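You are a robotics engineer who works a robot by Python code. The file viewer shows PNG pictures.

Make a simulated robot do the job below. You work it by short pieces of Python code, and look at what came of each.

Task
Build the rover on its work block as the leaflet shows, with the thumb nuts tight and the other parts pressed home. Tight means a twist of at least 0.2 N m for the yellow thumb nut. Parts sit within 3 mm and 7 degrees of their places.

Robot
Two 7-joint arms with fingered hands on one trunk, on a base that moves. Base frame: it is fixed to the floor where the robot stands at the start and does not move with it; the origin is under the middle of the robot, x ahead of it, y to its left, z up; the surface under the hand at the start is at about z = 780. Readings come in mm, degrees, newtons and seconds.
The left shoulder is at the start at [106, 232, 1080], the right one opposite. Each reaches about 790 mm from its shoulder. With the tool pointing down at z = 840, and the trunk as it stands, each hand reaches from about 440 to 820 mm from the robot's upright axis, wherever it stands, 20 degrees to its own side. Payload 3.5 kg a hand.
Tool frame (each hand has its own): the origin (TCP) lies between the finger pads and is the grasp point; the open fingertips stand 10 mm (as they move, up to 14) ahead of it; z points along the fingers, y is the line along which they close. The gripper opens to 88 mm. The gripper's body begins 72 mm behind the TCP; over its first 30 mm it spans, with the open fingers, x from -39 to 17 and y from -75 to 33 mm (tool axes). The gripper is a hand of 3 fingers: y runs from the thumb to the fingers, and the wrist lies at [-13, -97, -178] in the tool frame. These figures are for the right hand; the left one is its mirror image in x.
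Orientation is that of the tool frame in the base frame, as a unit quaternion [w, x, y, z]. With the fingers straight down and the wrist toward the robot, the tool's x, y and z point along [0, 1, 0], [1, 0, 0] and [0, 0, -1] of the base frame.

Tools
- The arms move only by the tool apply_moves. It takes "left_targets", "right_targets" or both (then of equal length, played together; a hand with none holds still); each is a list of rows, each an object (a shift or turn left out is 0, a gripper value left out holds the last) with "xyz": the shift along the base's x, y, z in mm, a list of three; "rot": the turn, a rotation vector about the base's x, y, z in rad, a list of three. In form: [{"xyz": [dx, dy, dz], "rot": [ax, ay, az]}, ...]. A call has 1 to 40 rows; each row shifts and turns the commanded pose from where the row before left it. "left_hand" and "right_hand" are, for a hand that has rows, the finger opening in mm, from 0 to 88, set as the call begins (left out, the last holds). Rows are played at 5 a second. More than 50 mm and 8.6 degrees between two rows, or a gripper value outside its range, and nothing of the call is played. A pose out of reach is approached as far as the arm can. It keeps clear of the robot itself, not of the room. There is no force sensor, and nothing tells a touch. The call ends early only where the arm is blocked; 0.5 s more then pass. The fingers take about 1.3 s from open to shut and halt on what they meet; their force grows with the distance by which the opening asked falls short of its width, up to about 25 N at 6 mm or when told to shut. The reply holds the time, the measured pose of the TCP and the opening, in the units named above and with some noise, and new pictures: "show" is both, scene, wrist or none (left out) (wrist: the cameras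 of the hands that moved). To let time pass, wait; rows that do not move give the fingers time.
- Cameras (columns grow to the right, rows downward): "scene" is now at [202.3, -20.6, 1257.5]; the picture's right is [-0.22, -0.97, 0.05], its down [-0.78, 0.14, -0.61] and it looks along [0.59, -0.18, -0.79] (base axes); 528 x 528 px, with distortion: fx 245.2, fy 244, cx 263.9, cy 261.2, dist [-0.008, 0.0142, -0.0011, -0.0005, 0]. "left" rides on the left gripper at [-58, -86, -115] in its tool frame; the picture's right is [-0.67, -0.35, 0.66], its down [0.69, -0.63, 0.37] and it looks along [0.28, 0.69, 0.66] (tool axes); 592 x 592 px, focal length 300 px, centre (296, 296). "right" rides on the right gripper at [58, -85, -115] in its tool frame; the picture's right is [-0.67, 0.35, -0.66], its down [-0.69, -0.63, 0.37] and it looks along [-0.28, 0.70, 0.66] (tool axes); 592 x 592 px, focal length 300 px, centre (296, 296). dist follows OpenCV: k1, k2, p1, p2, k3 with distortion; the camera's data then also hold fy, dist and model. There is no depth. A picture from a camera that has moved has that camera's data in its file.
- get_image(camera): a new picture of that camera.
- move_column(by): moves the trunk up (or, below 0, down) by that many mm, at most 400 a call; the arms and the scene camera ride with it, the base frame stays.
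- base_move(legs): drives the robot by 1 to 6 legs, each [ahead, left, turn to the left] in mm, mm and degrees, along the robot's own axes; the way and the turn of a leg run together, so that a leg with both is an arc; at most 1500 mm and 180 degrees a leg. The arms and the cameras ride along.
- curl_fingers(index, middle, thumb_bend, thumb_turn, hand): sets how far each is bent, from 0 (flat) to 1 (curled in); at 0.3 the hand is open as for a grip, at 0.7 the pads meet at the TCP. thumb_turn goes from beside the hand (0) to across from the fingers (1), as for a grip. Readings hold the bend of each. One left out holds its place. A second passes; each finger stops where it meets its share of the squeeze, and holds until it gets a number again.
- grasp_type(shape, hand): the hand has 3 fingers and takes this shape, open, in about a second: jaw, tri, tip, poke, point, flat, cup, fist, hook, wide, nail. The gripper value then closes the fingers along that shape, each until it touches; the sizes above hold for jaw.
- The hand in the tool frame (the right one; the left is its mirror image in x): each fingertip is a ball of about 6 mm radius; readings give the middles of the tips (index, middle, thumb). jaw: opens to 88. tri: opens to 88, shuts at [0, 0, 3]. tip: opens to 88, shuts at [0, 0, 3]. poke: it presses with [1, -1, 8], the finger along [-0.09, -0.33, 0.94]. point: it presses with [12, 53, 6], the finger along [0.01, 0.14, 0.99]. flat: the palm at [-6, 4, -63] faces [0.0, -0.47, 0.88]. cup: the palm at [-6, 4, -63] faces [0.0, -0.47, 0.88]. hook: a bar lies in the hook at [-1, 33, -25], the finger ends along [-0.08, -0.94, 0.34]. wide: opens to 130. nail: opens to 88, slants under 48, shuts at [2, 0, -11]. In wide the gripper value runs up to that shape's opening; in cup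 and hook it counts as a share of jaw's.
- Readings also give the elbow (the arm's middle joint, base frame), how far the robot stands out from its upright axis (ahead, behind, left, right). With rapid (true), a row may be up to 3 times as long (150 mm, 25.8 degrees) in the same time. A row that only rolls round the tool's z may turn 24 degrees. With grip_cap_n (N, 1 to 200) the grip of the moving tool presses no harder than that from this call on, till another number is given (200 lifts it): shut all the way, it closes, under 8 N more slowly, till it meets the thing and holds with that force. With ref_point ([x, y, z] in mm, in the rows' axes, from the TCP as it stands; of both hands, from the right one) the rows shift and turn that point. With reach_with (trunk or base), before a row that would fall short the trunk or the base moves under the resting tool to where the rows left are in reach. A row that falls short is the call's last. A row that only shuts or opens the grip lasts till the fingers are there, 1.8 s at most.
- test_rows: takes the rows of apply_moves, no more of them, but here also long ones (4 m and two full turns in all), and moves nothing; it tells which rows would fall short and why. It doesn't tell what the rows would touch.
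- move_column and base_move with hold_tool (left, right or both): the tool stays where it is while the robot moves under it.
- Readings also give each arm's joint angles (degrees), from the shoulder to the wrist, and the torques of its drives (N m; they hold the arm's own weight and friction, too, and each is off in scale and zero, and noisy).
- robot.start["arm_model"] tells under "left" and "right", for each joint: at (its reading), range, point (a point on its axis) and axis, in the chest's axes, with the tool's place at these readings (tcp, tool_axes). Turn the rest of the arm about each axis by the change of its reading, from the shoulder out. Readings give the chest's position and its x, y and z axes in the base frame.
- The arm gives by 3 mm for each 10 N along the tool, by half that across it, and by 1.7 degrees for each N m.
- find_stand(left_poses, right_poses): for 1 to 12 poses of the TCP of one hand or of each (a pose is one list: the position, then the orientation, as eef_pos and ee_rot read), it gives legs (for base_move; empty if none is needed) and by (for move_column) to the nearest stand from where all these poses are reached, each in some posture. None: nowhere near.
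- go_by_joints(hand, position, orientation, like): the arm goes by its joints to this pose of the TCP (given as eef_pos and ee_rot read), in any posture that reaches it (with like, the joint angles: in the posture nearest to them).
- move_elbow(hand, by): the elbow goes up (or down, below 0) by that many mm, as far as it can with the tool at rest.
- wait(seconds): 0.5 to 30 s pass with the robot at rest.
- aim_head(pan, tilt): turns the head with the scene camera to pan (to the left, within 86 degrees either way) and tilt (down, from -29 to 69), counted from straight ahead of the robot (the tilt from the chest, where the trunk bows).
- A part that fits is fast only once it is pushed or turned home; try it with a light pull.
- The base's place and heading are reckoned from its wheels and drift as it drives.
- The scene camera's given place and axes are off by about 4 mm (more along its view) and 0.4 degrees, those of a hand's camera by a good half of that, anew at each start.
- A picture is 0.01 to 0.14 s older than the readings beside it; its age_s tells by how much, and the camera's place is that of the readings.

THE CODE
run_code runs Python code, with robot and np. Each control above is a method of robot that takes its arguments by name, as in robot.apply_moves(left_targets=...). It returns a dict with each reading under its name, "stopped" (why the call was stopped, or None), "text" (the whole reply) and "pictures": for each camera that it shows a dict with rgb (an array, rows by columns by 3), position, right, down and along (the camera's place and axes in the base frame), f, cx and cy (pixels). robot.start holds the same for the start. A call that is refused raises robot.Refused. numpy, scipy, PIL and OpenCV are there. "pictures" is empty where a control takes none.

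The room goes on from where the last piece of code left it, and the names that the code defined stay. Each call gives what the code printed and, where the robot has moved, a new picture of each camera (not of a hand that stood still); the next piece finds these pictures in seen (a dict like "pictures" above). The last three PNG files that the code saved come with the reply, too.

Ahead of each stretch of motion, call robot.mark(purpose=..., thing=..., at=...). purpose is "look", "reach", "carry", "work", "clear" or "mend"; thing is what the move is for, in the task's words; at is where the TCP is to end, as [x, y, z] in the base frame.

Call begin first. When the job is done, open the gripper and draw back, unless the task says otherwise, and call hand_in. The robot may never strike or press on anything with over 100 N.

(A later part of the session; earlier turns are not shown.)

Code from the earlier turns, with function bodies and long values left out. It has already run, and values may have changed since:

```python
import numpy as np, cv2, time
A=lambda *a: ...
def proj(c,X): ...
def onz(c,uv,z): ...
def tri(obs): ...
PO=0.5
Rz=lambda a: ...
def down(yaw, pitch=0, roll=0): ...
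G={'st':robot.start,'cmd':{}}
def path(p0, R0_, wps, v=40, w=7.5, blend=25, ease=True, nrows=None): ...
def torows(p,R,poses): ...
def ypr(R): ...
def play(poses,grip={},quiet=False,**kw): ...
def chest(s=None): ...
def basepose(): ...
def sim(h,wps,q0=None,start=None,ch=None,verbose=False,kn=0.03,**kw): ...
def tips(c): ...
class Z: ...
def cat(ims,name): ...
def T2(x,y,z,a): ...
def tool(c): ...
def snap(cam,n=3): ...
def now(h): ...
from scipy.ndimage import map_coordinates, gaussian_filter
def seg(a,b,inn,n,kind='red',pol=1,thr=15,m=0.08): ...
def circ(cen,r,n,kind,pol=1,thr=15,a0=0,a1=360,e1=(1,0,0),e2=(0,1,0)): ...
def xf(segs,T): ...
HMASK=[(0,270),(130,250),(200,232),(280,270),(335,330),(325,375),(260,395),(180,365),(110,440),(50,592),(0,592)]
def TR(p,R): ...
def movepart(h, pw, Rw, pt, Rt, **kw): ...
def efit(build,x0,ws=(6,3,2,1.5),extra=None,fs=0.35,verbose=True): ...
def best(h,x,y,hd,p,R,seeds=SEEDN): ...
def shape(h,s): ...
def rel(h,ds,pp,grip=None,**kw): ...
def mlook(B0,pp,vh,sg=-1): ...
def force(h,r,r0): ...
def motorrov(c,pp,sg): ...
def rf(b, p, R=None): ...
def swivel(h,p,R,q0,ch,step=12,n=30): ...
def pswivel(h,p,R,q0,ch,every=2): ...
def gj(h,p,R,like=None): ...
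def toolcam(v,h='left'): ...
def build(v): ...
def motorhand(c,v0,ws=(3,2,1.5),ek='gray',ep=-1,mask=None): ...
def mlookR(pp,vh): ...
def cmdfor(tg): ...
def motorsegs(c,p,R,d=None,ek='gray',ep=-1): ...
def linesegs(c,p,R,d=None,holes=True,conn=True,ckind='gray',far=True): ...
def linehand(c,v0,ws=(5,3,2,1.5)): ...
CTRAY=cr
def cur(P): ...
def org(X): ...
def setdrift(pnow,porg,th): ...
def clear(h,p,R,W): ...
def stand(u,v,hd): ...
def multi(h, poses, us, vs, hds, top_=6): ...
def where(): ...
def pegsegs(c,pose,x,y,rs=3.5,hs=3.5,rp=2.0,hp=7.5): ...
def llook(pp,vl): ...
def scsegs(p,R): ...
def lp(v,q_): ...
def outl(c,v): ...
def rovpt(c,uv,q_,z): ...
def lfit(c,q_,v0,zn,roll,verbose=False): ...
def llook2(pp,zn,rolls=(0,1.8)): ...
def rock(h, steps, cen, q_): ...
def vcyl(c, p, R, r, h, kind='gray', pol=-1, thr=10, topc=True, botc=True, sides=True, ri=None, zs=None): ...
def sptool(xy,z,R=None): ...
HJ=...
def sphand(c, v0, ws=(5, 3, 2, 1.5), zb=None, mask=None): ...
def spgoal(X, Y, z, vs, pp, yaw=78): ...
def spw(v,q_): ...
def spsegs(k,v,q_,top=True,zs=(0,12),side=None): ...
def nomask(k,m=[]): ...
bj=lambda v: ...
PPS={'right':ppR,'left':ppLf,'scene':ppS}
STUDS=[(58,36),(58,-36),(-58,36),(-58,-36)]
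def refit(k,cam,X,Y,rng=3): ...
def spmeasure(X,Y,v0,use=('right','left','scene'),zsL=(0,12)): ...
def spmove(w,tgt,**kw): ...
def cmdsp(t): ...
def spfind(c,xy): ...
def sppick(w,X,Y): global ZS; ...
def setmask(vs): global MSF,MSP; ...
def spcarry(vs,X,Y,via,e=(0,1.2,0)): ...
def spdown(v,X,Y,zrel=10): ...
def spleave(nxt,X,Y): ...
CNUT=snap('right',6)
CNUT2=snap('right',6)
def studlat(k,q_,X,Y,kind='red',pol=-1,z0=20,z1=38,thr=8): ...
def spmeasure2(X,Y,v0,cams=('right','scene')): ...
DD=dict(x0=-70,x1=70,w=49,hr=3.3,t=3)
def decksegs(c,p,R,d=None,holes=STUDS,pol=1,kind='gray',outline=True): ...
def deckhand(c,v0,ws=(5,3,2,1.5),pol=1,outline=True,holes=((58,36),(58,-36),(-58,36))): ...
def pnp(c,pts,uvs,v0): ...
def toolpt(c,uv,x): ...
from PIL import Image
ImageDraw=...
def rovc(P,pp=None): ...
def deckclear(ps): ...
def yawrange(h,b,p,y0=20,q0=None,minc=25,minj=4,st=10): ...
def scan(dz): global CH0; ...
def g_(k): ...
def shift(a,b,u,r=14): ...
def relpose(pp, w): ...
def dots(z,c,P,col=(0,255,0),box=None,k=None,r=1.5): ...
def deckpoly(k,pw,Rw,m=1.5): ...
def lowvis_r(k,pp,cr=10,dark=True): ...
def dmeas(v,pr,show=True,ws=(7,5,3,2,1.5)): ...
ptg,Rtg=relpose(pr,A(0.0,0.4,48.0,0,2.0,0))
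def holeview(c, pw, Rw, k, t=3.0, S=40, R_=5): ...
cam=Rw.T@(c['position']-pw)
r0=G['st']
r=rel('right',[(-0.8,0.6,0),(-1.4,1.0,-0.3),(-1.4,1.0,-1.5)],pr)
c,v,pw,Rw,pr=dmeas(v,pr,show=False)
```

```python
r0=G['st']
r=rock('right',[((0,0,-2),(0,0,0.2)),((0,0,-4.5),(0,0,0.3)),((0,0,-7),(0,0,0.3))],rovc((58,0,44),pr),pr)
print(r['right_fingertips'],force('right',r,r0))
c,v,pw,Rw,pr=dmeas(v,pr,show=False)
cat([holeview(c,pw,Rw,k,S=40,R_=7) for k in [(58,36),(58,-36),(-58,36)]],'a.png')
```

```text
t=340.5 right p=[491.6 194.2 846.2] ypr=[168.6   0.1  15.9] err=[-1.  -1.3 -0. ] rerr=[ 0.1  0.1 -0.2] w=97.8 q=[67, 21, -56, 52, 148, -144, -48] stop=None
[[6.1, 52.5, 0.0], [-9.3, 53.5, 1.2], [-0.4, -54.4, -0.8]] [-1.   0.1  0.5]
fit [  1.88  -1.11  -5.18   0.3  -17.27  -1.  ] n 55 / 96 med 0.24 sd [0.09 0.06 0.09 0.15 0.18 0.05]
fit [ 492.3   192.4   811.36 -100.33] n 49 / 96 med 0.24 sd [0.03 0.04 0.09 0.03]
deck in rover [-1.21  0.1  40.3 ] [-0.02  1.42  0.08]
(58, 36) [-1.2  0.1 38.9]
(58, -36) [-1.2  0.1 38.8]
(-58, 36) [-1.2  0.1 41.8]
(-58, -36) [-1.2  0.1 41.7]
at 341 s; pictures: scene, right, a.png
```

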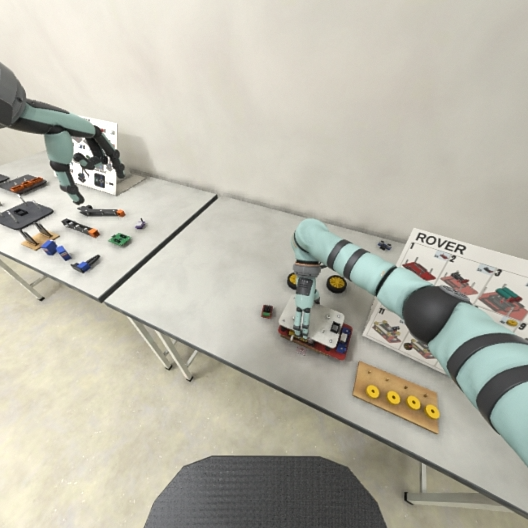

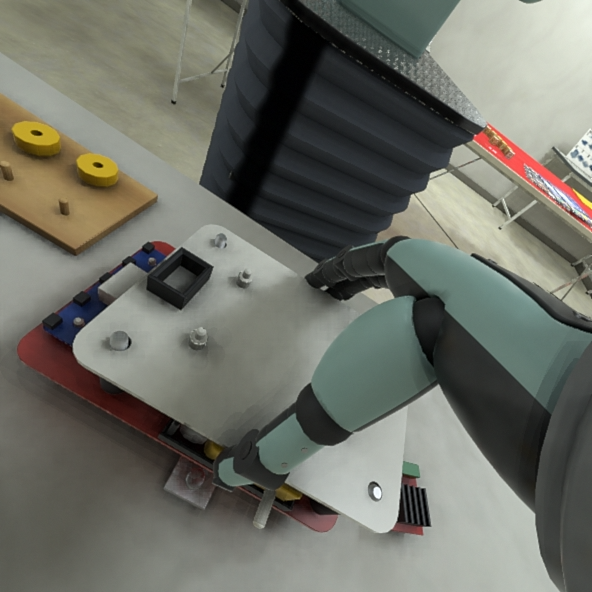

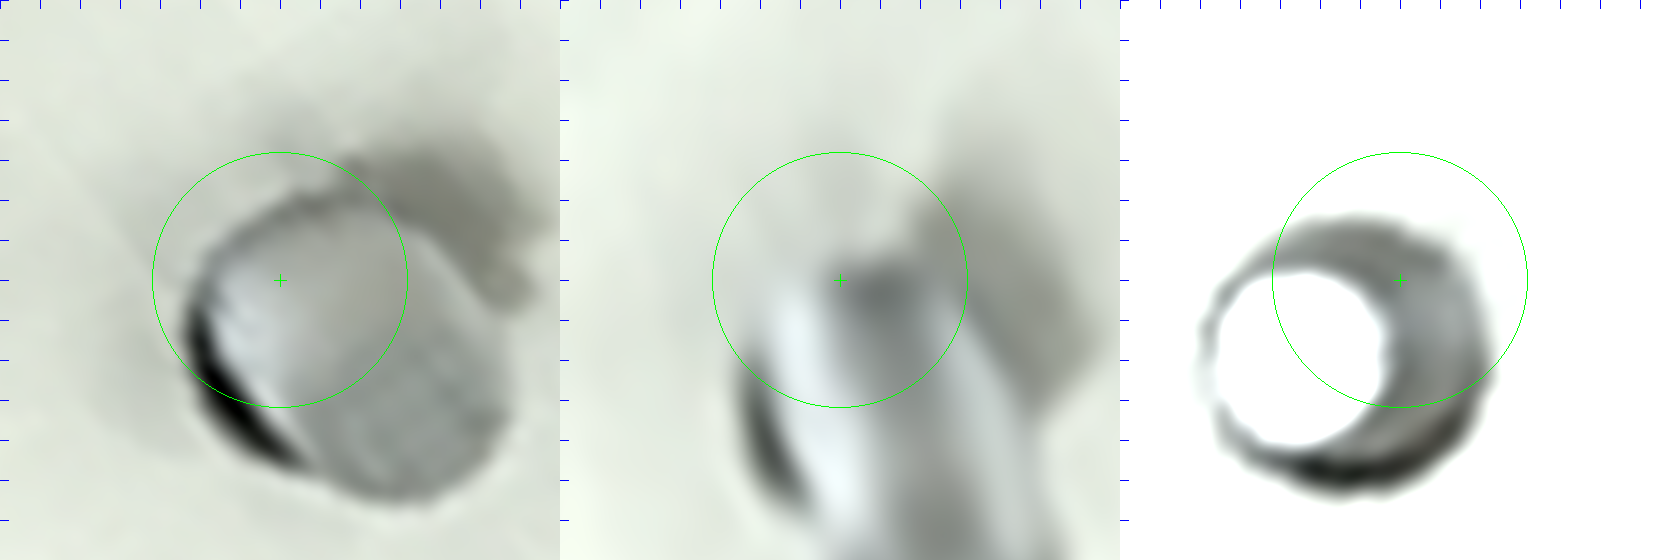

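```python
r0=G['st']
robot.mark(purpose='work',thing='deck',at=[491.6,194,839])
r=rel('right',[(0.3,0,-3),(0.6,0,-6),(0.6,0,-8)],pr)
print(r['right_fingertips'],force('right',r,r0))
c,v,pw,Rw,pr=dmeas(v,pr,show=False)
s=snap('scene',5);Z(s,(265,285,365,375),9,1.2).save('a.png')
```

```text
t=341.4 right p=[491.1 192.8 839.8] ypr=[168.5   0.1  16. ] err=[-1.4 -2.1  1.6] rerr=[ 0.   0.1 -0.3] w=97.5 q=[66, 20, -55, 51, 146, -144, -49] stop=None
[[6.1, 52.5, 0.0], [-9.3, 53.5, 1.2], [-0.4, -54.4, -0.8]] [ 2.2 -0.1 -2.7]
fit [  2.29  -1.03  -5.54   0.01 -15.59  -1.01] n 58 / 96 med 0.19 sd [0.09 0.06 0.08 0.15 0.18 0.05]
fit [ 491.9   191.83  812.11 -100.54] n 44 / 96 med 0.22 sd [0.03 0.05 0.1  0.03]
deck in rover [-0.11  0.03 33.62] [ 0.04 -0.37 -0.21]
(58, 36) [-0.1  0.1 33.9]
(58, -36) [-0.1  0.1 34.1]
(-58, 36) [-0.1 -0.  33.1]
(-58, -36) [-0.1 -0.  33.4]
at 341 s; pictures: scene, right, a.png
```

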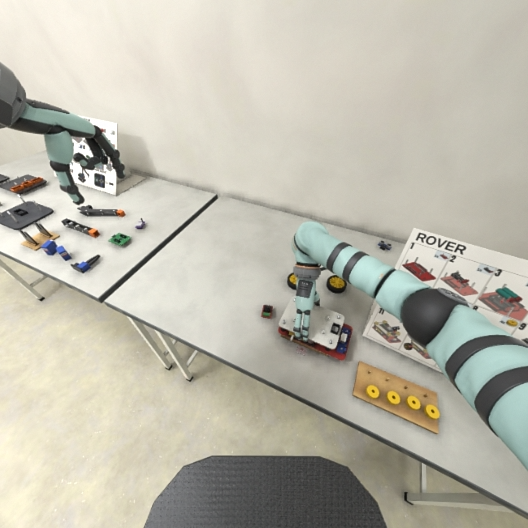

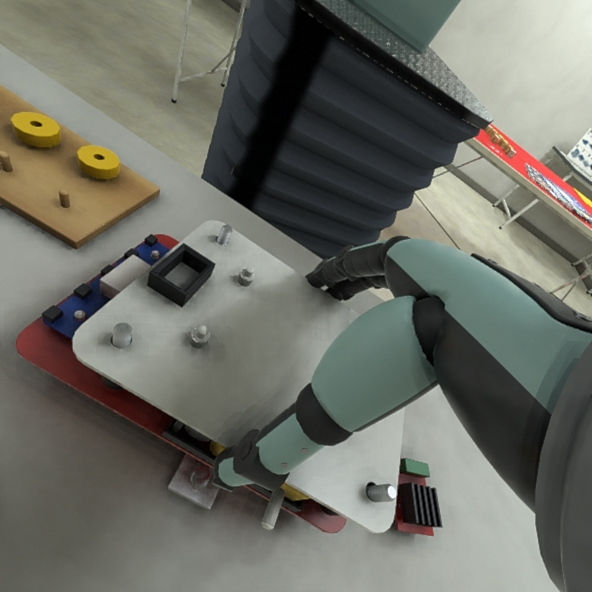

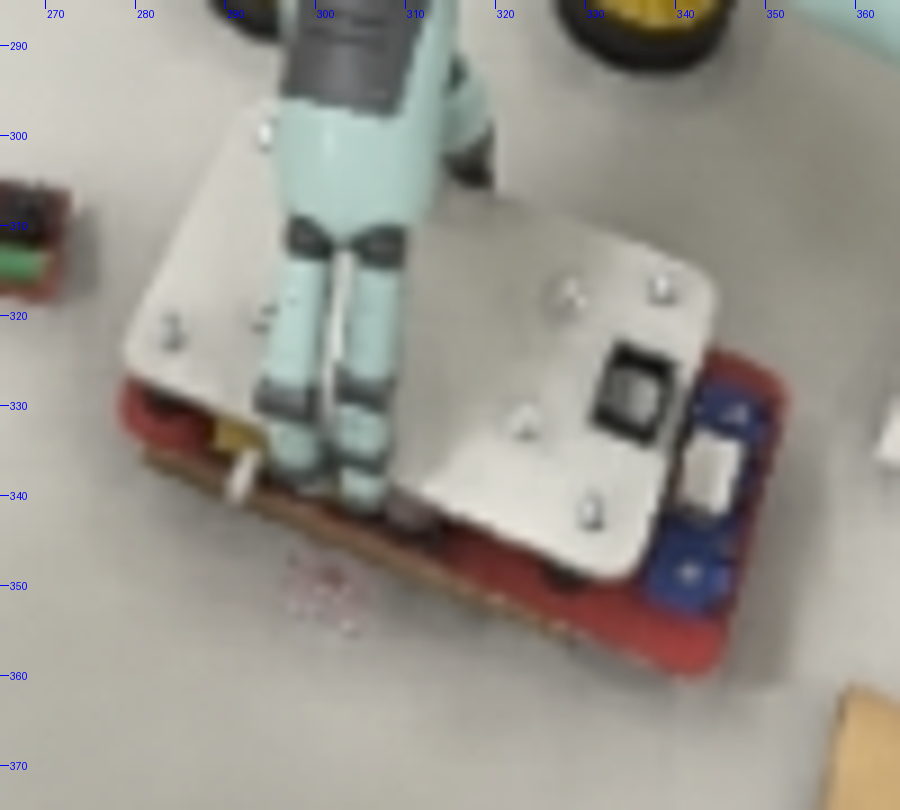

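```python
PPc=A(492,192.4,811.8,-100.4);PPS['right']=PPc.copy()
c=snap('right',6);s=snap('scene',6);CDK=c
cat([Z(c,(0,100,130,230),7,1.2).im,Z(s,(350,355,450,440),9,1.0).im],'a.png')
print(CNUT['cam'],CNUT['position'],CNUT2['cam'],CNUT2['position'],CTRAY['cam'],CTRAY['position'])
cat([Image.fromarray(np.clip(k['rgb'],0,255).astype('uint8')) for k in (CNUT,CNUT2,CTRAY)],'b.png')
```

```text
right [ 326.28 -118.7   950.5 ] right [ 318.38 -157.71  950.59] right [ 341.7   -66.81 1195.68]
at 341 s; pictures: a.png, b.png
```

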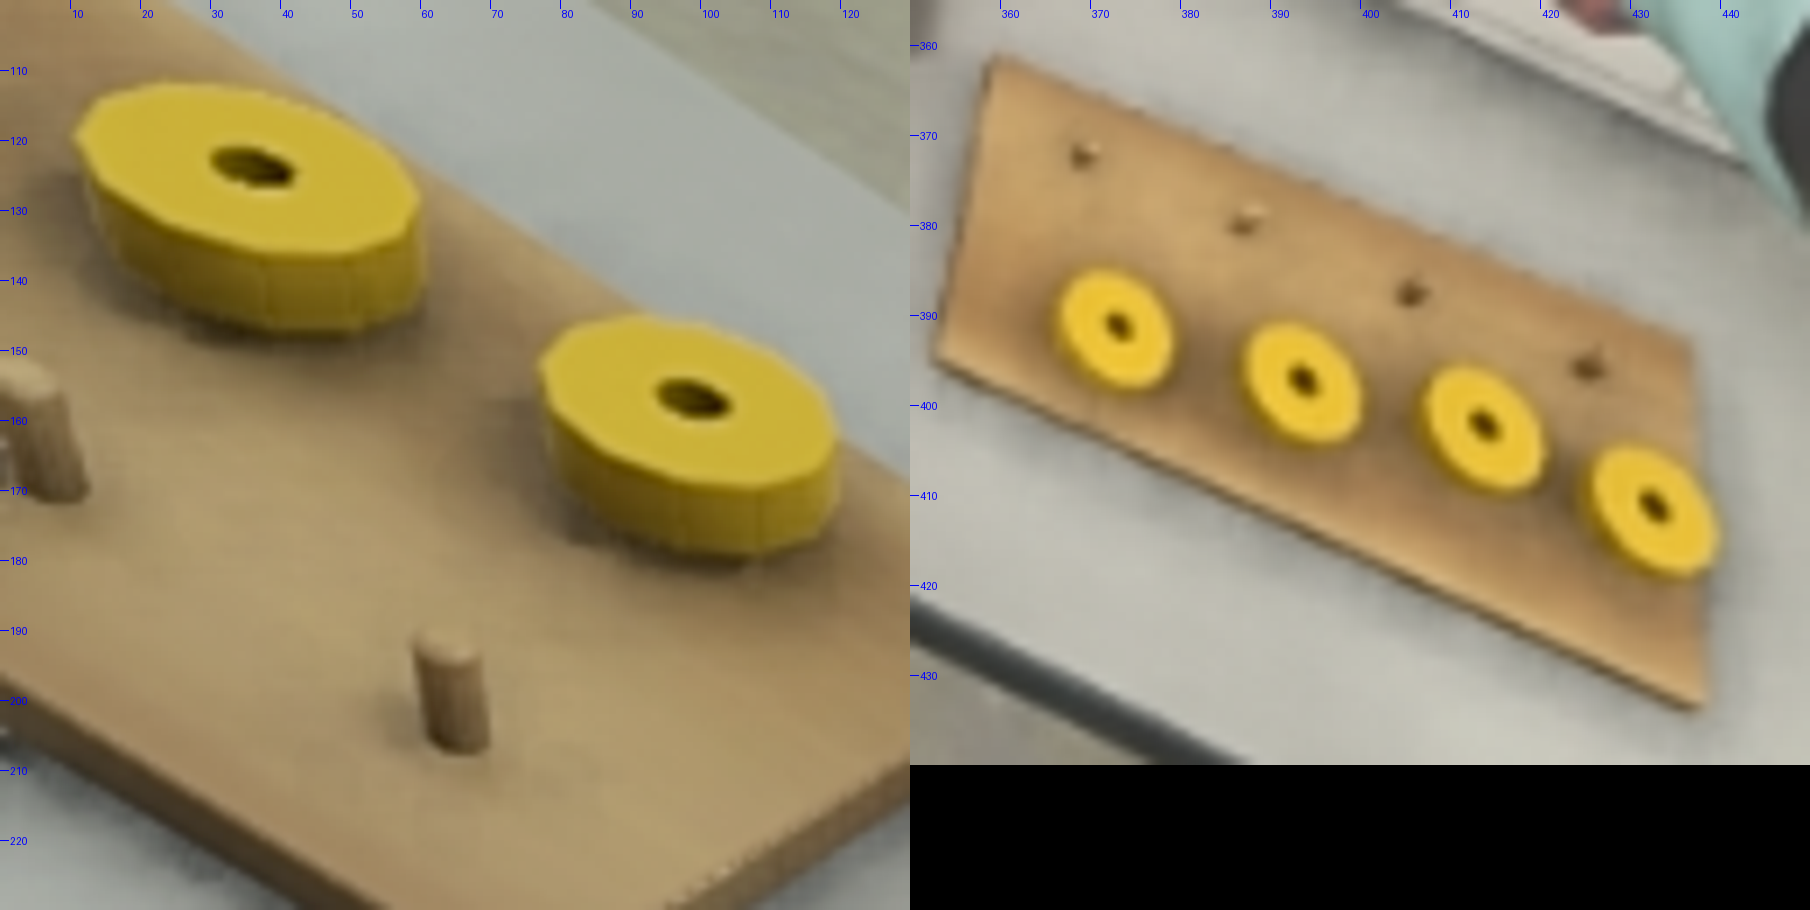

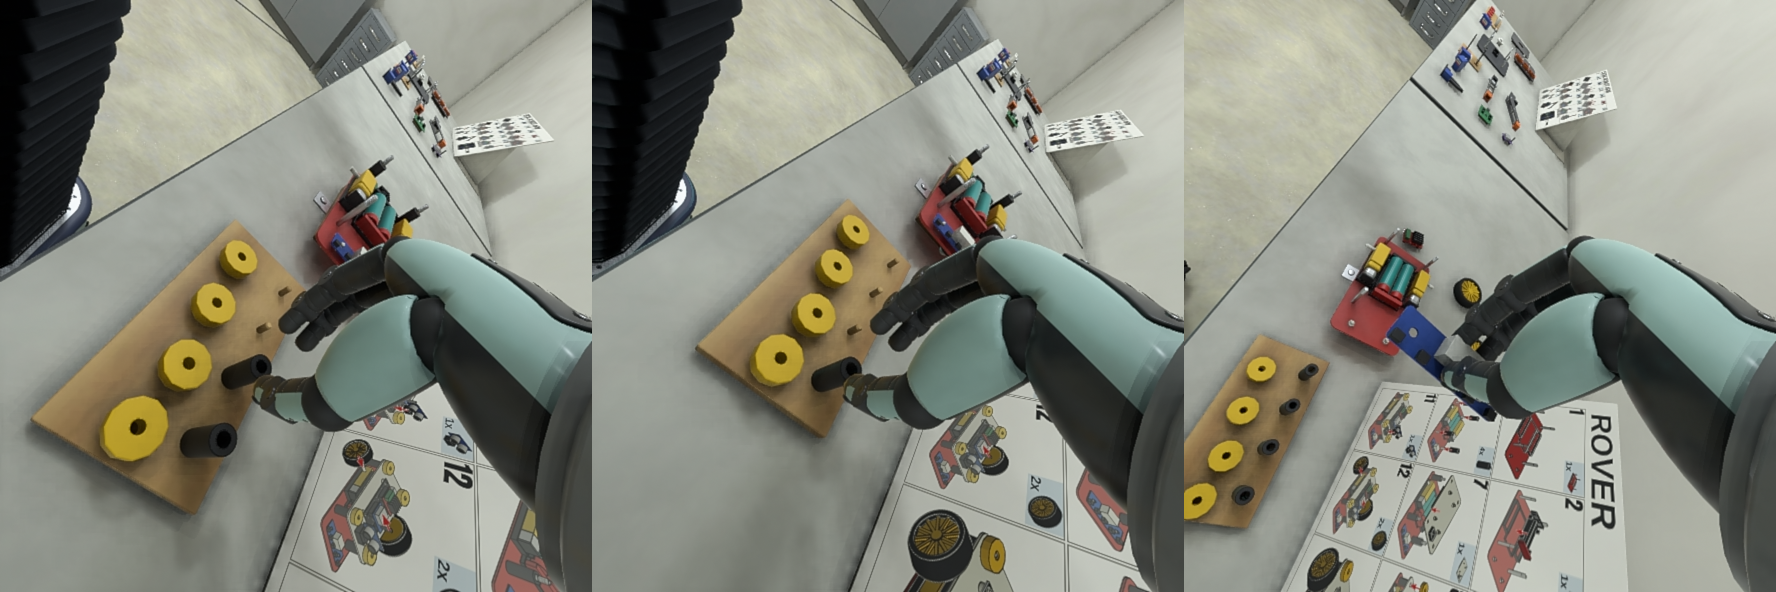

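```python
print(tri([(c,(98.8,156.8)),(s,(373.3,391.3))]),tri([(c,(36,123.7)),(s,(393.7,397.3))]))
print('peg base',tri([(c,(65.5,205.5)),(s,(369,372.7))]),'corner',tri([(c,(160,190.5)),(s,(353,393.5))]))
cat([Z(CNUT,(90,385,180,475),10,1.3).im,Z(CNUT,(205,225,275,295),12,1.3).im],'a.png')
def nutsegs(k,p,R,r=14.0,h=9.0,ri=3.0,ph=0,side=True):
    # p: centre of the TOP face
    cam=R.T@(k['position']-A(p));S=[];V=[r*A(np.cos(a),np.sin(a),0) for a in np.radians(ph+30*np.arange(13))]
    for a,b in zip(V[:-1],V[1:]):
        m=(a+b)/2;n=m/np.linalg.norm(m);vis=(cam-m)@n>0
        if vis:
            S.append(seg(a,b,-n,3,'gray',1,6,m=0.2))
            if side and (cam-m)@n>0.25*np.linalg.norm(cam[:2]): S.append(seg(a-A(0,0,h),b-A(0,0,h),-n,3,'yel',1,6,m=0.2))
        else: S.append(seg(a,b,-n,3,'yel',1,10,m=0.2))
    S.append(circ((0,0,0),ri,12,'gray',-1,12))
    return xf(S,TR(A(p),R))
```

```text
(array([376.03,  31.52, 799.23]), [6.0, 1.6]) (array([375.05, -11.36, 798.69]), [6.8, 1.6])
peg base (array([420.53,  36.34, 787.09]), [7.6, 1.7]) corner (array([364.23,  72.21, 787.44]), [5.0, 1.6])
at 341 s; pictures: a.png
```

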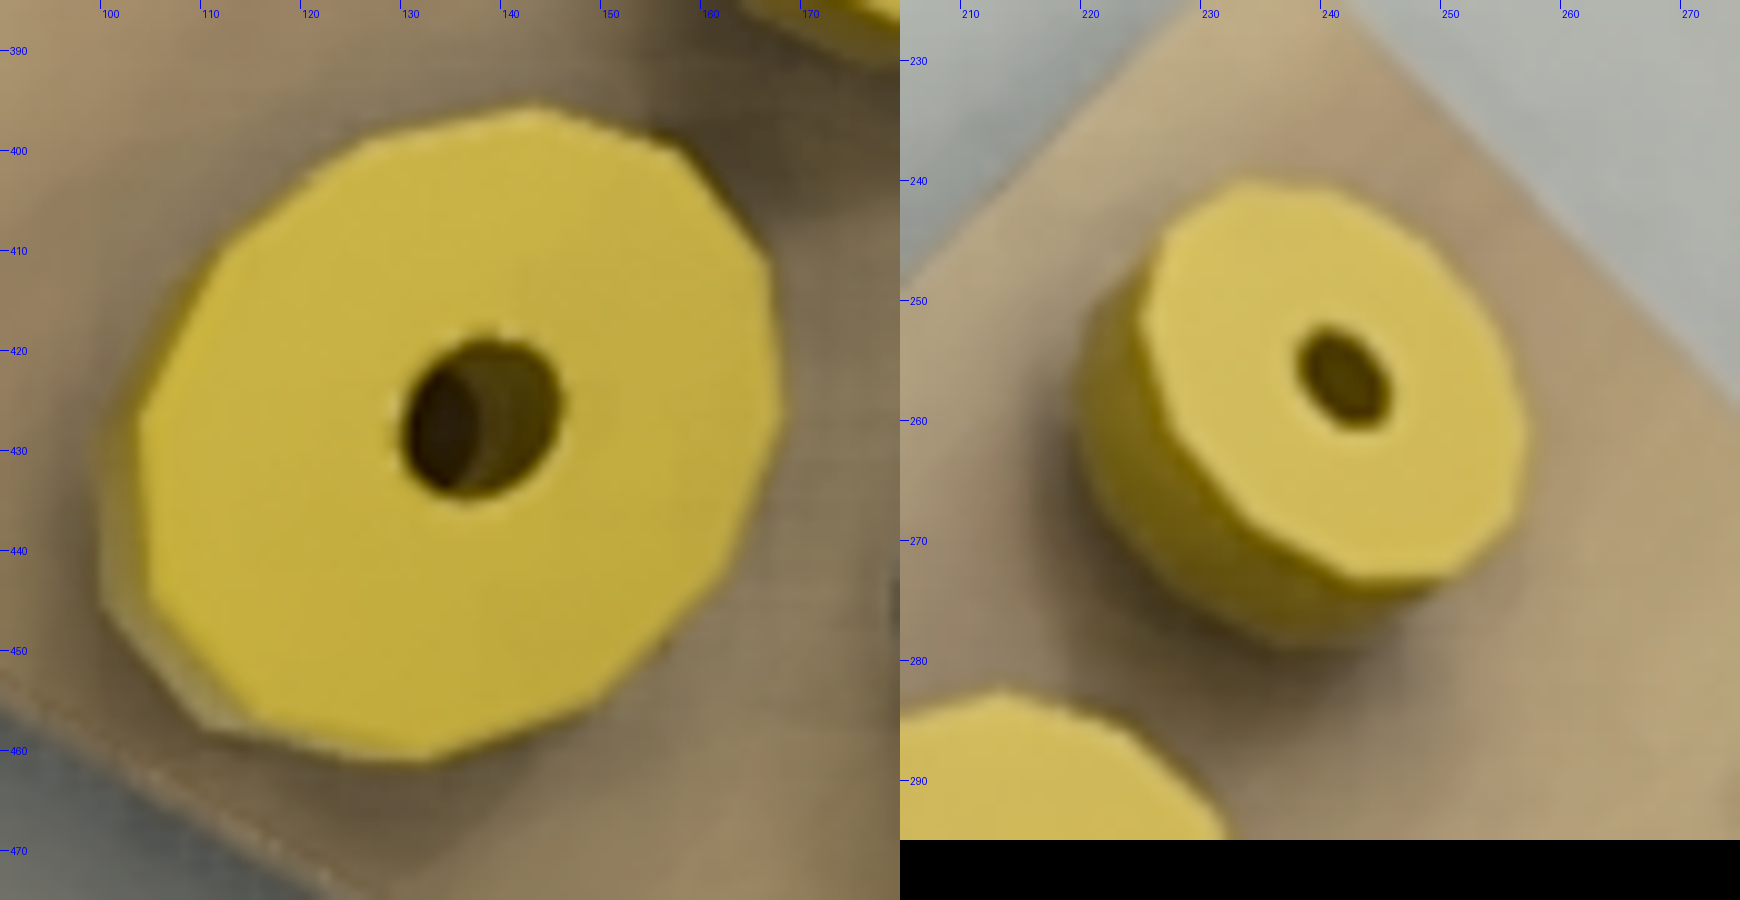

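```python
def fitnut(k,p0,r=None,h=None,fixz=True,ws=(5,3,2,1.5),verbose=True):
    best_=None
    for ph in (0,10,20):
        b=lambda w:[(k,nutsegs(k,w[:3],np.eye(3),w[4],w[5],w[6],w[3]))]
        ex=lambda w:np.r_[(w[2]-p0[2])*(20 if fixz else 0.05),(w[4]-NR[0])*(0.02 if r is None else 20),(w[5]-NR[1])*(0.02 if h is None else 20),(w[6]-NR[2])*(0.02 if h is None else 20)]
        w=efit(b,A(*p0,ph,*NR),ws=ws,extra=ex,verbose=False)
        e,n,ok=G['E'][0];res=np.abs(((proj(k,np.vstack([s_[0] for s_ in b(w)[0][1]]))-e)*n).sum(1))
        sc=np.minimum(np.where(ok,res,1),1).mean()
        if best_ is None or sc<best_[0]: best_=(sc,w)
    if verbose: print('nut',best_[1].round(2),'score',round(best_[0],2))
    return best_[1]
NR=A(14,9,3.2)
def nutsegs(k,p,R,r=14.0,h=9.0,ri=3.0,ph=0,side=True,key='_nv'):
    cam=R.T@(k['position']-A(p));S=[];a0=np.degrees(np.arctan2(cam[1],cam[0]))
    vis=k.get(key)
    V=[r*A(np.cos(a),np.sin(a),0) for a in np.radians(ph+30*np.arange(13))]
    for i,(a,b) in enumerate(zip(V[:-1],V[1:])):
        m=(a+b)/2;n=m/np.linalg.norm(m);f=(cam-m)@n/np.linalg.norm(cam[:2])
        S.append(seg(a,b,-n,3,'gray' if f>0 else 'yel',1,8,m=0.2))
        S.append(seg(a-A(0,0,h),b-A(0,0,h),-n,3,'yel',1,6 if (side and f>0.3) else 1e9,m=0.2))
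    S.append(circ((0,0,0),ri,12,'gray',-1,12))
    return xf(S,TR(A(p),R))
k=nomask(c)
for u in ((98.8,156.8),(36,123.7)): fitnut(k,onz(c,u,798.5))
k=nomask(CNUT)
for u in ((138,427),(242,256.5),(216,302),(189,363)): fitnut(k,onz(CNUT,u,798.5))
k=nomask(CNUT2)
for u in ((189,358),(225,313),(245,267),(264,231)): fitnut(k,onz(CNUT2,u,798.5))
```

```text
nut [376.19  35.29 798.5   25.66  12.91   8.33   3.  ] score 0.31
nut [375.67  -7.15 798.5    6.99  12.96   8.42   3.02] score 0.36
nut [362.8  -94.53 798.5   -9.75  13.08   0.94   3.27] score 0.41
nut [372.39  24.07 798.5   -4.47  13.05   8.49   3.13] score 0.31
nut [370.58 -18.75 798.5    5.2   13.06   8.44   3.21] score 0.35
nut [371.03 -59.5  798.5   14.37  13.08   8.48   3.26] score 0.37
nut [361.46 -96.07 798.5   19.77  13.08   8.48   3.24] score 0.37
nut [369.8  -60.94 798.5   14.92  13.09   8.48   3.18] score 0.34
nut [369.49 -20.14 798.5   26.07  13.16   8.45   3.11] score 0.36
nut [371.45  22.83 798.5   -4.04  13.07   8.52   2.96] score 0.33
at 341 s; pictures: none, as the robot has not moved
```

```python
def lhold(pitch,back=0,z0=10.5,X=-54,yawo=0,pp=None):
    pp=PPc if pp is None else pp
    a=np.radians(pitch);z=A(np.cos(a),0,-np.sin(a));y=A(0,1,0);R=Rz(pp[3]+yawo)@np.stack([np.cross(y,z),y,z],1)
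    return rovc((X,0,z0),pp)-R[:,2]*back,R
b0=basepose();cp,cR=chest();CH0=(Rz(-b0[2])@(cp-A(b0[0],b0[1],0)),Rz(-b0[2])@cR);print(CH0)
for pit in (20,25,30):
    p,R=lhold(pit);print(pit,best('left',*b0,p,R))
pL,RL=lhold(25,70)
print(G['cmd']['left'][0],ypr(G['cmd']['left'][1]),G['st']['left_joint angles'])
wl=[(pL+A(-20,40,110),RL),(pL,RL),lhold(25)]
sim('left',wl,blend=50,verbose=True)
for x,y in STUDS:
    p=rovc((x,y,42));print('  stud',x,y,(Rz(-b0[2])@(p-A(b0[0],b0[1],0))).round()[:2],yawrange('right',b0,p,y0=100))
NUTS=[A(376.2,35.3,798.5),A(375.7,-7.2,798.5),A(375.2,-48,798.5),A(366,-84,798.5)]
for p in NUTS: print('  nut',(Rz(-b0[2])@(p-A(b0[0],b0[1],0))).round()[:2],yawrange('right',b0,p-A(0,0,1),y0=100))
```

```text
(array([   1.15,    0.42, 1183.8 ]), array([[ 0.99, -0.  ,  0.1 ],
       [ 0.  ,  1.  ,  0.  ],
       [-0.1 , -0.  ,  0.99]]))
20 (np.float64(33.68488669145097), np.float64(40.010899571934516), array([212., 469.,  26.]), 155, array([ 39.,  17., -42.,  64., 124., -45.,   3.]), array([175., 521., 946.]))
25 (40, np.float64(43.18478966120996), array([211., 469.,  33.]), 170, array([ 41.,  20., -47.,  68., 118., -40.,   7.]), array([180., 535., 955.]))
30 (40, np.float64(46.317040209226086), array([210., 469.,  41.]), 185, array([ 44.,  23., -52.,  72., 112., -35.,  13.]), array([187., 549., 968.]))
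[ 412.19  543.77 1203.34] [-4.91 -0.2   0.23] [88.0, 85.6, -47.6, 113.2, 122.2, -94.3, 61.0]
[ 416.  534. 1191.] [-5. -0. -3.] True [ 86.  84. -48. 113. 121. -91.  61.] [595. 606. 455.] [  97.  711. 1268.]
[ 424.  516. 1169.] [-6. -1. -9.] True [ 82.  82. -48. 113. 119. -84.  60.] [572. 595. 432.] [ 103.  713. 1255.]
[ 433.  493. 1141.] [ -6.  -1. -17.] True [ 77.  80. -47. 113. 117. -77.  60.] [542. 582. 402.] [ 110.  714. 1236.]
[ 442.  471. 1114.] [ -7.  -1. -24.] True [ 71.  77. -47. 112. 115. -69.  58.] [512. 569. 370.] [ 119.  713. 1213.]
[ 452.  449. 1086.] [ -8.  -1. -31.] True [ 66.  73. -47. 111. 114. -62.  56.] [482. 556. 337.] [ 129.  710. 1185.]
[ 461.  426. 1059.] [ -8.  -1. -39.] True [ 61.  68. -46. 109. 113. -57.  53.] [451. 543. 304.] [ 138.  704. 1153.]
[ 470.  404. 1031.] [ -9.  -1. -46.] True [ 56.  62. -45. 105. 113. -52.  48.] [421. 529. 268.] [ 147.  693. 1117.]
[ 479.  382. 1003.] [-10.  -0. -54.] True [ 51.  54. -43. 100. 115. -49.  42.] [391. 516. 231.] [ 154.  675. 1078.]
[488. 360. 975.] [-10.  -0. -60.] True [ 46.  47. -41.  94. 118. -48.  34.] [361. 503. 193.] [ 159.  651. 1038.]
[496. 342. 943.] [-10.  -0. -64.] True [ 43.  39. -40.  88. 119. -49.  28.] [334. 492. 155.] [ 162.  624. 1007.]
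[503. 328. 907.] [-10.  -0. -65.] True [ 41.  33. -38.  81. 119. -50.  22.] [310. 483. 118.] [165. 598. 984.]
[508. 312. 872.] [-10.  -0. -65.] True [ 40.  27. -37.  75. 118. -51.  17.] [286. 475.  83.] [168. 571. 967.]
[508. 287. 846.] [-10.  -0. -65.] True [ 39.  22. -37.  70. 115. -50.  13.] [257. 470.  57.] [170. 546. 954.]
[505. 261. 830.] [-10.   0. -65.] True [ 38.  18. -37.  69. 112. -48.  12.] [228. 469.  41.] [170. 527. 945.]
[502. 246. 822.] [-10.  -0. -65.] True [ 37.  16. -37.  68. 109. -47.  11.] [211. 469.  33.] [169. 515. 939.]
sim left rows 15 ok True clear leaf/wall/table [211. 469.  33.] jointmargin 31 q [ 37.  16. -37.  68. 109. -47.  11.] elbow [169. 515. 939.]
  stud 58 36 [ 460. -182.] [-70, 290]
  stud 58 -36 [ 395. -151.] [-50, 310]
  stud -58 36 [510. -77.] [-70, 170]
  stud -58 -36 [445. -46.] [-40, 300]
  nut [ 300. -235.] [-50, 320]
  nut [ 288. -276.] [-70, 310]
  nut [ 277. -315.] [-80, 300]
  nut [ 259. -348.] [-80, 290]
at 341 s; pictures: none, as the robot has not moved
```

```python
pc,Rc=G['cmd']['right']
robot.mark(purpose='clear',thing='deck',at=[float(pc[0]),float(pc[1]),float(pc[2]+45)])
r=play({'right':[(pc+A(0,0,z),Rc) for z in (1,1.5,2,6,20,38,46)]},{'right':118})
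print(r['right_fingertips'])
robot.mark(purpose='reach',thing='rover (to steady it)',at=[float(x) for x in lhold(25)[0]])
r=shape('left','wide');print(G['st']['left_fingertips'])
c=snap('right',5);CDK2=c
```

```text
t=343.1 right p=[491.5 193.5 883.3] ypr=[168.5  -0.   15.9] err=[-1.  -1.4 -0.9] rerr=[ 0.1 -0.1 -0.3] w=119.9 q=[71, 25, -59, 58, 156, -145, -43] stop=None
[[4.7, 63.8, -7.1], [-8.8, 63.6, -6.2], [0.5, -65.2, -8.1]]
wide [[-5.7, 69.9, -11.6], [8.3, 65.0, -8.3], [-0.1, -70.2, -12.3]] 126.8 [0.13, 0.2, 0.0, 1.0]
[[-5.7, 69.9, -11.6], [8.3, 65.0, -8.3], [-0.1, -70.2, -12.3]]
at 344 s; pictures: scene, right, left
```

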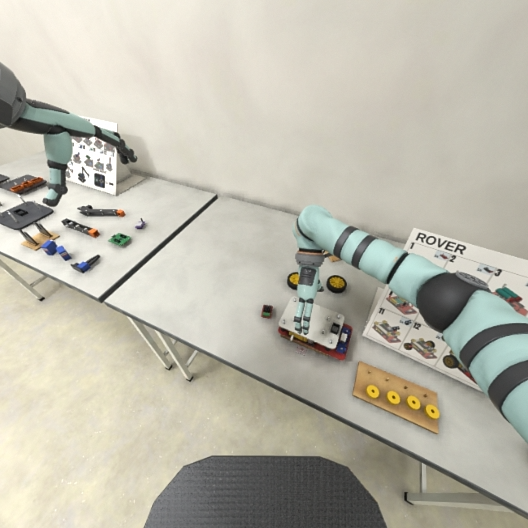

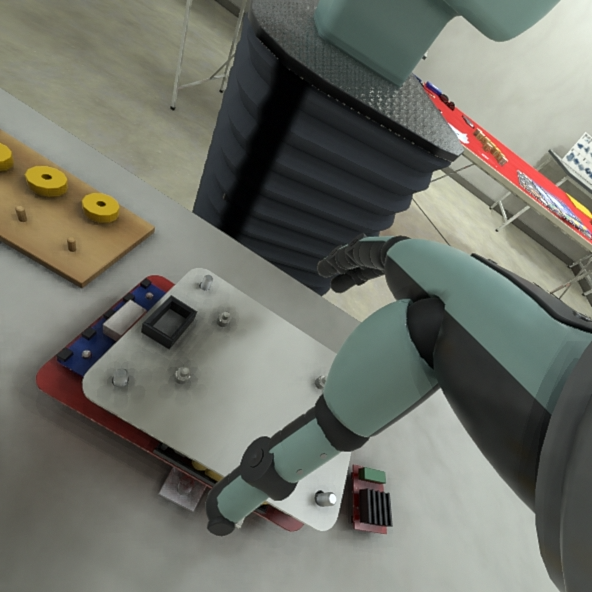

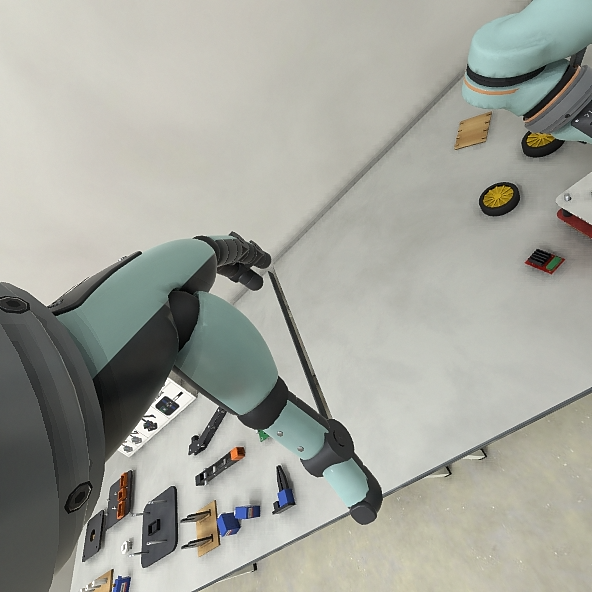

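```python
def sweeptest(stud,y0,y1,pre=None):
    p=rovc((*stud,44));p0,R0_=G['cmd']['right']
    ps=(pre or [])+[(p+A(0,0,30),down(y0)),(p,down(y0))]
    n=int(np.ceil(abs(y1-y0)/22));ps+=[(p,down(y)) for y in np.linspace(y0,y1,n+1)[1:]]+[(p,down(y)) for y in np.linspace(y1,y0,n+1)[1:]]
    t=robot.test_rows(right_targets=torows(p0,R0_,ps));print(stud,y0,y1,len(ps),t['text'].split('right fingertips')[0])
pre=[(NUTS[0]+A(0,0,70),down(170)),(NUTS[0],down(170)),(NUTS[0]+A(0,0,70),down(170))]
for st in [(58,-36),(58,36),(-58,36),(-58,-36)]:
    for y0,y1 in ((215,-10),(185,-10)): sweeptest(st,y0,y1,pre)
```

```text
(58, -36) 215 -10 27 every row is in reach

(58, -36) 185 -10 23 every row is in reach

(58, 36) 215 -10 27 every row is in reach

(58, 36) 185 -10 23 every row is in reach

(-58, 36) 215 -10 27 right hand would fall short: row 5, 6, 26, 27 (row 5: the arm is stretched; short by 9.0 mm and 1.0 degrees; the last pose is in reach with the trunk moved by -100.0 mm; with reach_with the robot looks for a place from which the rows are in reach)

(-58, 36) 185 -10 23 every row is in reach

(-58, -36) 215 -10 27 every row is in reach

(-58, -36) 185 -10 23 every row is in reach
at 344 s; pictures: scene
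```

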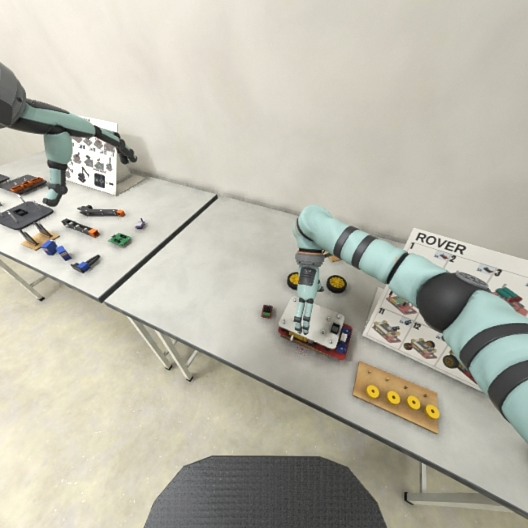

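```python
YN=172
wr=[(NUTS[0]+A(20,28,85),down(YN)),(NUTS[0]+A(0,0,28),down(YN))]
pL,RL=lhold(25,60)
wl=[(pL+A(-20,45,110),RL),(pL,RL)]
sim('right',wr+[(NUTS[0],down(YN))],blend=40);sim('left',wl,blend=60)
PL_=path(*G['cmd']['left'],wl,v=42,w=8,blend=60);PR_=path(*G['cmd']['right'],wr,v=30,blend=40,nrows=len(PL_)-2)
print(len(PL_),len(PR_))
robot.mark(purpose='reach',thing='yellow thumb nut',at=[float(x) for x in NUTS[0]])
r=play({'right':PR_,'left':PL_},{'right':42,'left':108})
print(r['right_fingertips'],r['left_fingertips'])
c=snap('right',5);l=snap('left',5)
```

```text
sim right rows 8 ok True clear leaf/wall/table [ 83. 369.  63.] jointmargin 9 q [  38.   58.  -55.  105.  131. -110.  -74.] elbow [ 340. -210. 1047.]
sim left rows 14 ok True clear leaf/wall/table [269. 469.  59.] jointmargin 31 q [ 39.  22. -35.  69. 116. -52.  13.] elbow [171. 549. 955.]
13 11
t=347.8 right p=[374.6  34.4 826.1] ypr=[172.    0.2   0. ] err=[-1.6 -0.9 -0.4] rerr=[0.  0.2 0. ] w=42.4 q=[31, 54, -40, 109, 138, -128, -60] stop=None
t=347.8 left p=[510.6 296.5 848.2] ypr=[-10.4  -0.1 -65.2] err=[-0.9 -2.5  0.6] rerr=[-0.1  0.1  0. ] w=108.3 q=[41, 26, -42, 72, 122, -46, 10] stop=None
[[5.4, 27.1, 3.3], [-9.4, 27.0, 2.9], [-0.2, -28.5, 2.5]] [[-4.7, 60.6, -3.9], [8.7, 60.5, -2.0], [0.0, -60.5, -3.9]]
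at 348 s; pictures: scene, right, left
```

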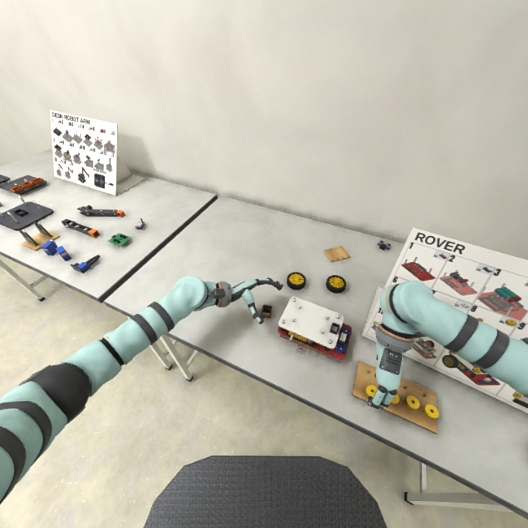

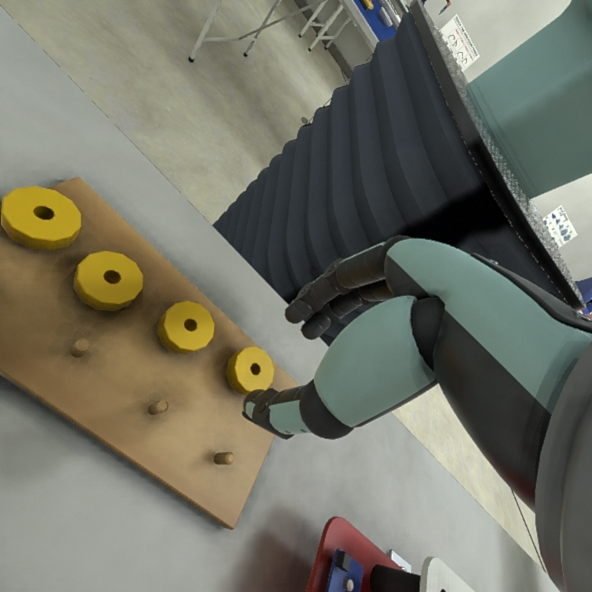

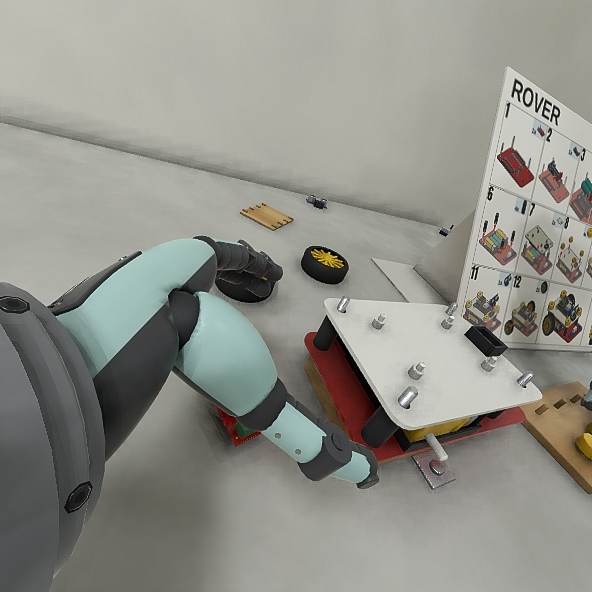

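```python
NR=A(13.05,8.48,3.2)
k=nomask(c,HJ)
W=[]
for u in ((255,369),(191,325),(112,277),(44,213)):
    w=fitnut(k,onz(c,u,798.5),r=1,h=1,fixz=False);W.append(w)
    w=fitnut(k,onz(c,u,798.5),r=1,h=1,fixz=True)
def deckfit(k,pp,ws=(5,3,2,1.5),holes=(),studs=STUDS,ex=None,verbose=True):
    def S(p):
        cam=Rz(-p[3])@(k['position']-p[:3]);x0,x1,w=DD['x0'],DD['x1'],DD['w'];zt=33.8;o=[]
        for a,b_,inn,vis in (((x1,-w+10),(x1,w-10),(-1,0,0),cam[0]>x1),((x0,-w+10),(x0,w-10),(1,0,0),cam[0]<x0),((x0+10,w),(x1-10,w),(0,-1,0),cam[1]>w),((x0+10,-w),(x1-10,-w),(0,1,0),cam[1]<-w)):
            z=zt-3 if vis else zt;o.append(seg((*a,z),(*b_,z),inn,16,'gray',1,10))
        return xf(o,T2(*p))
    G['segs']=S
    return efit(lambda p:[(k,S(p))],pp,ws=ws,extra=ex,verbose=verbose)
kl=nomask(l)
S0=deckfit(kl,PPc,ws=(),verbose=False) if False else None
z=Z(l,(280,270,560,500),4,1.0)
for x,y in STUDS: dots(z,l,circ(rovc((x,y,44)),2.9,12,'gray')[0],box=(280,270),k=4)
pl=deckfit(kl,PPc,ws=(9,6,3,2,1.5))
for s_ in G['segs'](pl): dots(z,l,s_[0],(255,0,0),box=(280,270),k=4)
for x,y in STUDS:
    dots(z,l,circ(rovc((x,y,44),pl),2.9,12,'gray')[0],(255,0,0),box=(280,270),k=4)
    dots(z,l,circ(rovc((x,y,0),pl),6.75,12,'gray')[0],(255,255,0),box=(280,270),k=4)
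z.save('a.png')
```

```text
nut [374.25  37.37 797.79  -3.8   13.05   8.48   3.2 ] score 0.44
nut [374.61  37.05 798.5   26.1   13.04   8.48   3.2 ] score 0.44
nut [373.63  -5.49 797.55   6.63  13.05   8.48   3.21] score 0.37
nut [374.12  -5.67 798.5    6.83  13.03   8.48   3.2 ] score 0.39
nut [375.35 -46.1  797.63  16.9   13.05   8.48   3.21] score 0.35
nut [375.78 -46.03 798.5  -12.75  13.03   8.48   3.21] score 0.38
nut [367.79 -81.49 796.9   -8.9   13.05   8.48   3.21] score 0.41
nut [368.68 -81.02 798.5   20.53  13.02   8.48   3.21] score 0.48
fit [ 492.89  195.84  808.48 -101.07] n 54 / 64 med 0.08 sd [0.05 0.15 0.11 0.07]
at 348 s; pictures: a.png
```

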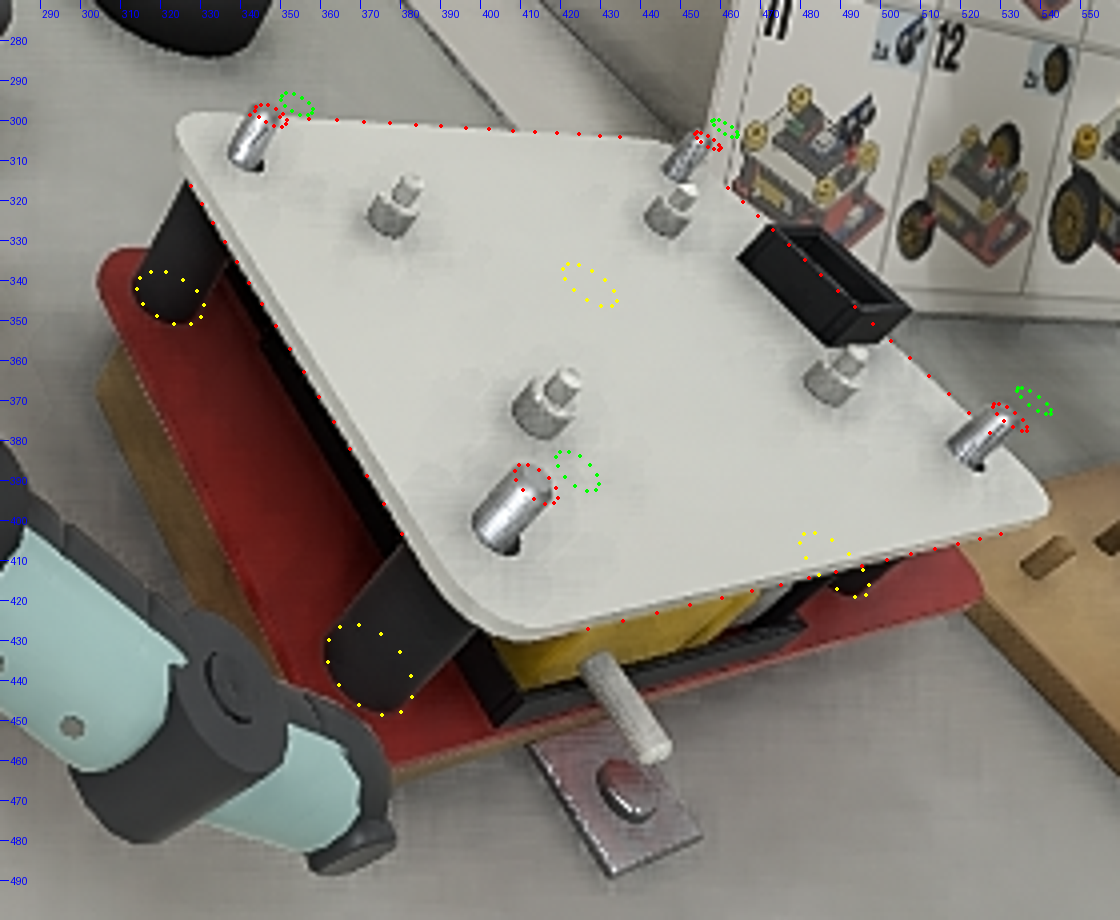

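```python
PPS['left']=pl.copy()
NUTS=[A(w[0],w[1],797.6) for w in W]
def cmdfor(h,p,R):
    pn,Rn=now(h);pc,Rc=G['cmd'][h];return pc+A(p)-pn,R@Rn.T@Rc
Rn_=down(YN);pg=NUTS[0]+Rn_@A(1.0,1.0,0);pg[2]=794.5
pH,RH=lhold(25,0,z0=11,pp=pl)
robot.mark(purpose='reach',thing='yellow thumb nut',at=[float(x) for x in pg])
PR_=path(*G['cmd']['right'],[cmdfor('right',pg,Rn_)],v=12,nrows=6);PL_=path(*G['cmd']['left'],[cmdfor('left',pH,RH)],v=16,nrows=6)
r0=G['st'];r=play({'right':PR_,'left':PL_})
print(force('right',r,r0),force('left',r,r0))
c=snap('right',5);l=snap('left',5)
w=fitnut(nomask(c,HJ),NUTS[0],r=1,h=1,fixz=False);print('nut in tool',tool(c)[1].T@(w[:3]-tool(c)[0]))
pl=deckfit(nomask(l,HMASK if isinstance(HMASK,list) else []),pl)
print('left tips in rover',((tips(l)-pl[:3])@Rz(pl[3])).round(1))
```

```text
t=349.5 right p=[372.6  35.9 796.5] ypr=[172.   -0.1  -0. ] err=[-2.1 -1.5  1.6] rerr=[ 0.   0.2 -0. ] w=42.6 q=[28, 50, -40, 106, 132, -127, -64] stop=None
t=349.5 left p=[503.4 248.  819.9] ypr=[-10.9   0.4 -65. ] err=[-0.8 -3.3  1. ] rerr=[-0.2 -0.2  0.2] w=108.3 q=[40, 20, -44, 68, 118, -42, 7] stop=None
[ 0.   1.1 -8.7] [ 2.2 -4.6 -1.9]
nut [375.39  36.59 798.36  -3.52  13.05   8.48   3.2 ] score 0.56
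nut in tool [-1.03 -2.69 -1.87]
Traceback (most recent call last):
  File "code263", line 13, in <module>
    pl=deckfit(nomask(l,HMASK if isinstance(HMASK,list) else []),pl)
  File "code262", line 14, in deckfit
    return efit(lambda p:[(k,S(p))],pp,ws=ws,extra=ex,verbose=verbose)
  File "code38", line 5, in efit
    data=[[findedge(c,s[0],s[1],s[2],s[3],s[4],w,s[5]) for s in segs] for c,segs in build(x)]
           ~~~~~~~~^^^^^^^^^^^^^^^^^^^^^^^^^^^^^^^^^^^
  File "code28", line 23, in findedge
    ok&=np.array([cv2.pointPolygonTest(np.float32(poly),(float(a),float(b)),False)<0 for a,b in u])
                  ~~~~~~~~~~~~~~~~~~~~^^^^^^^^^^^^^^^^^^^^^^^^^^^^^^^^^^^^^^^^^^^^
cv2.error: OpenCV(4.12.0) /io/opencv/modules/imgproc/src/geometry.cpp:105: error: (-215:Assertion failed) total >= 0 && (depth == CV_32S || depth == CV_32F) in function 'pointPolygonTest'
at 349 s; pictures: scene, right, left
```

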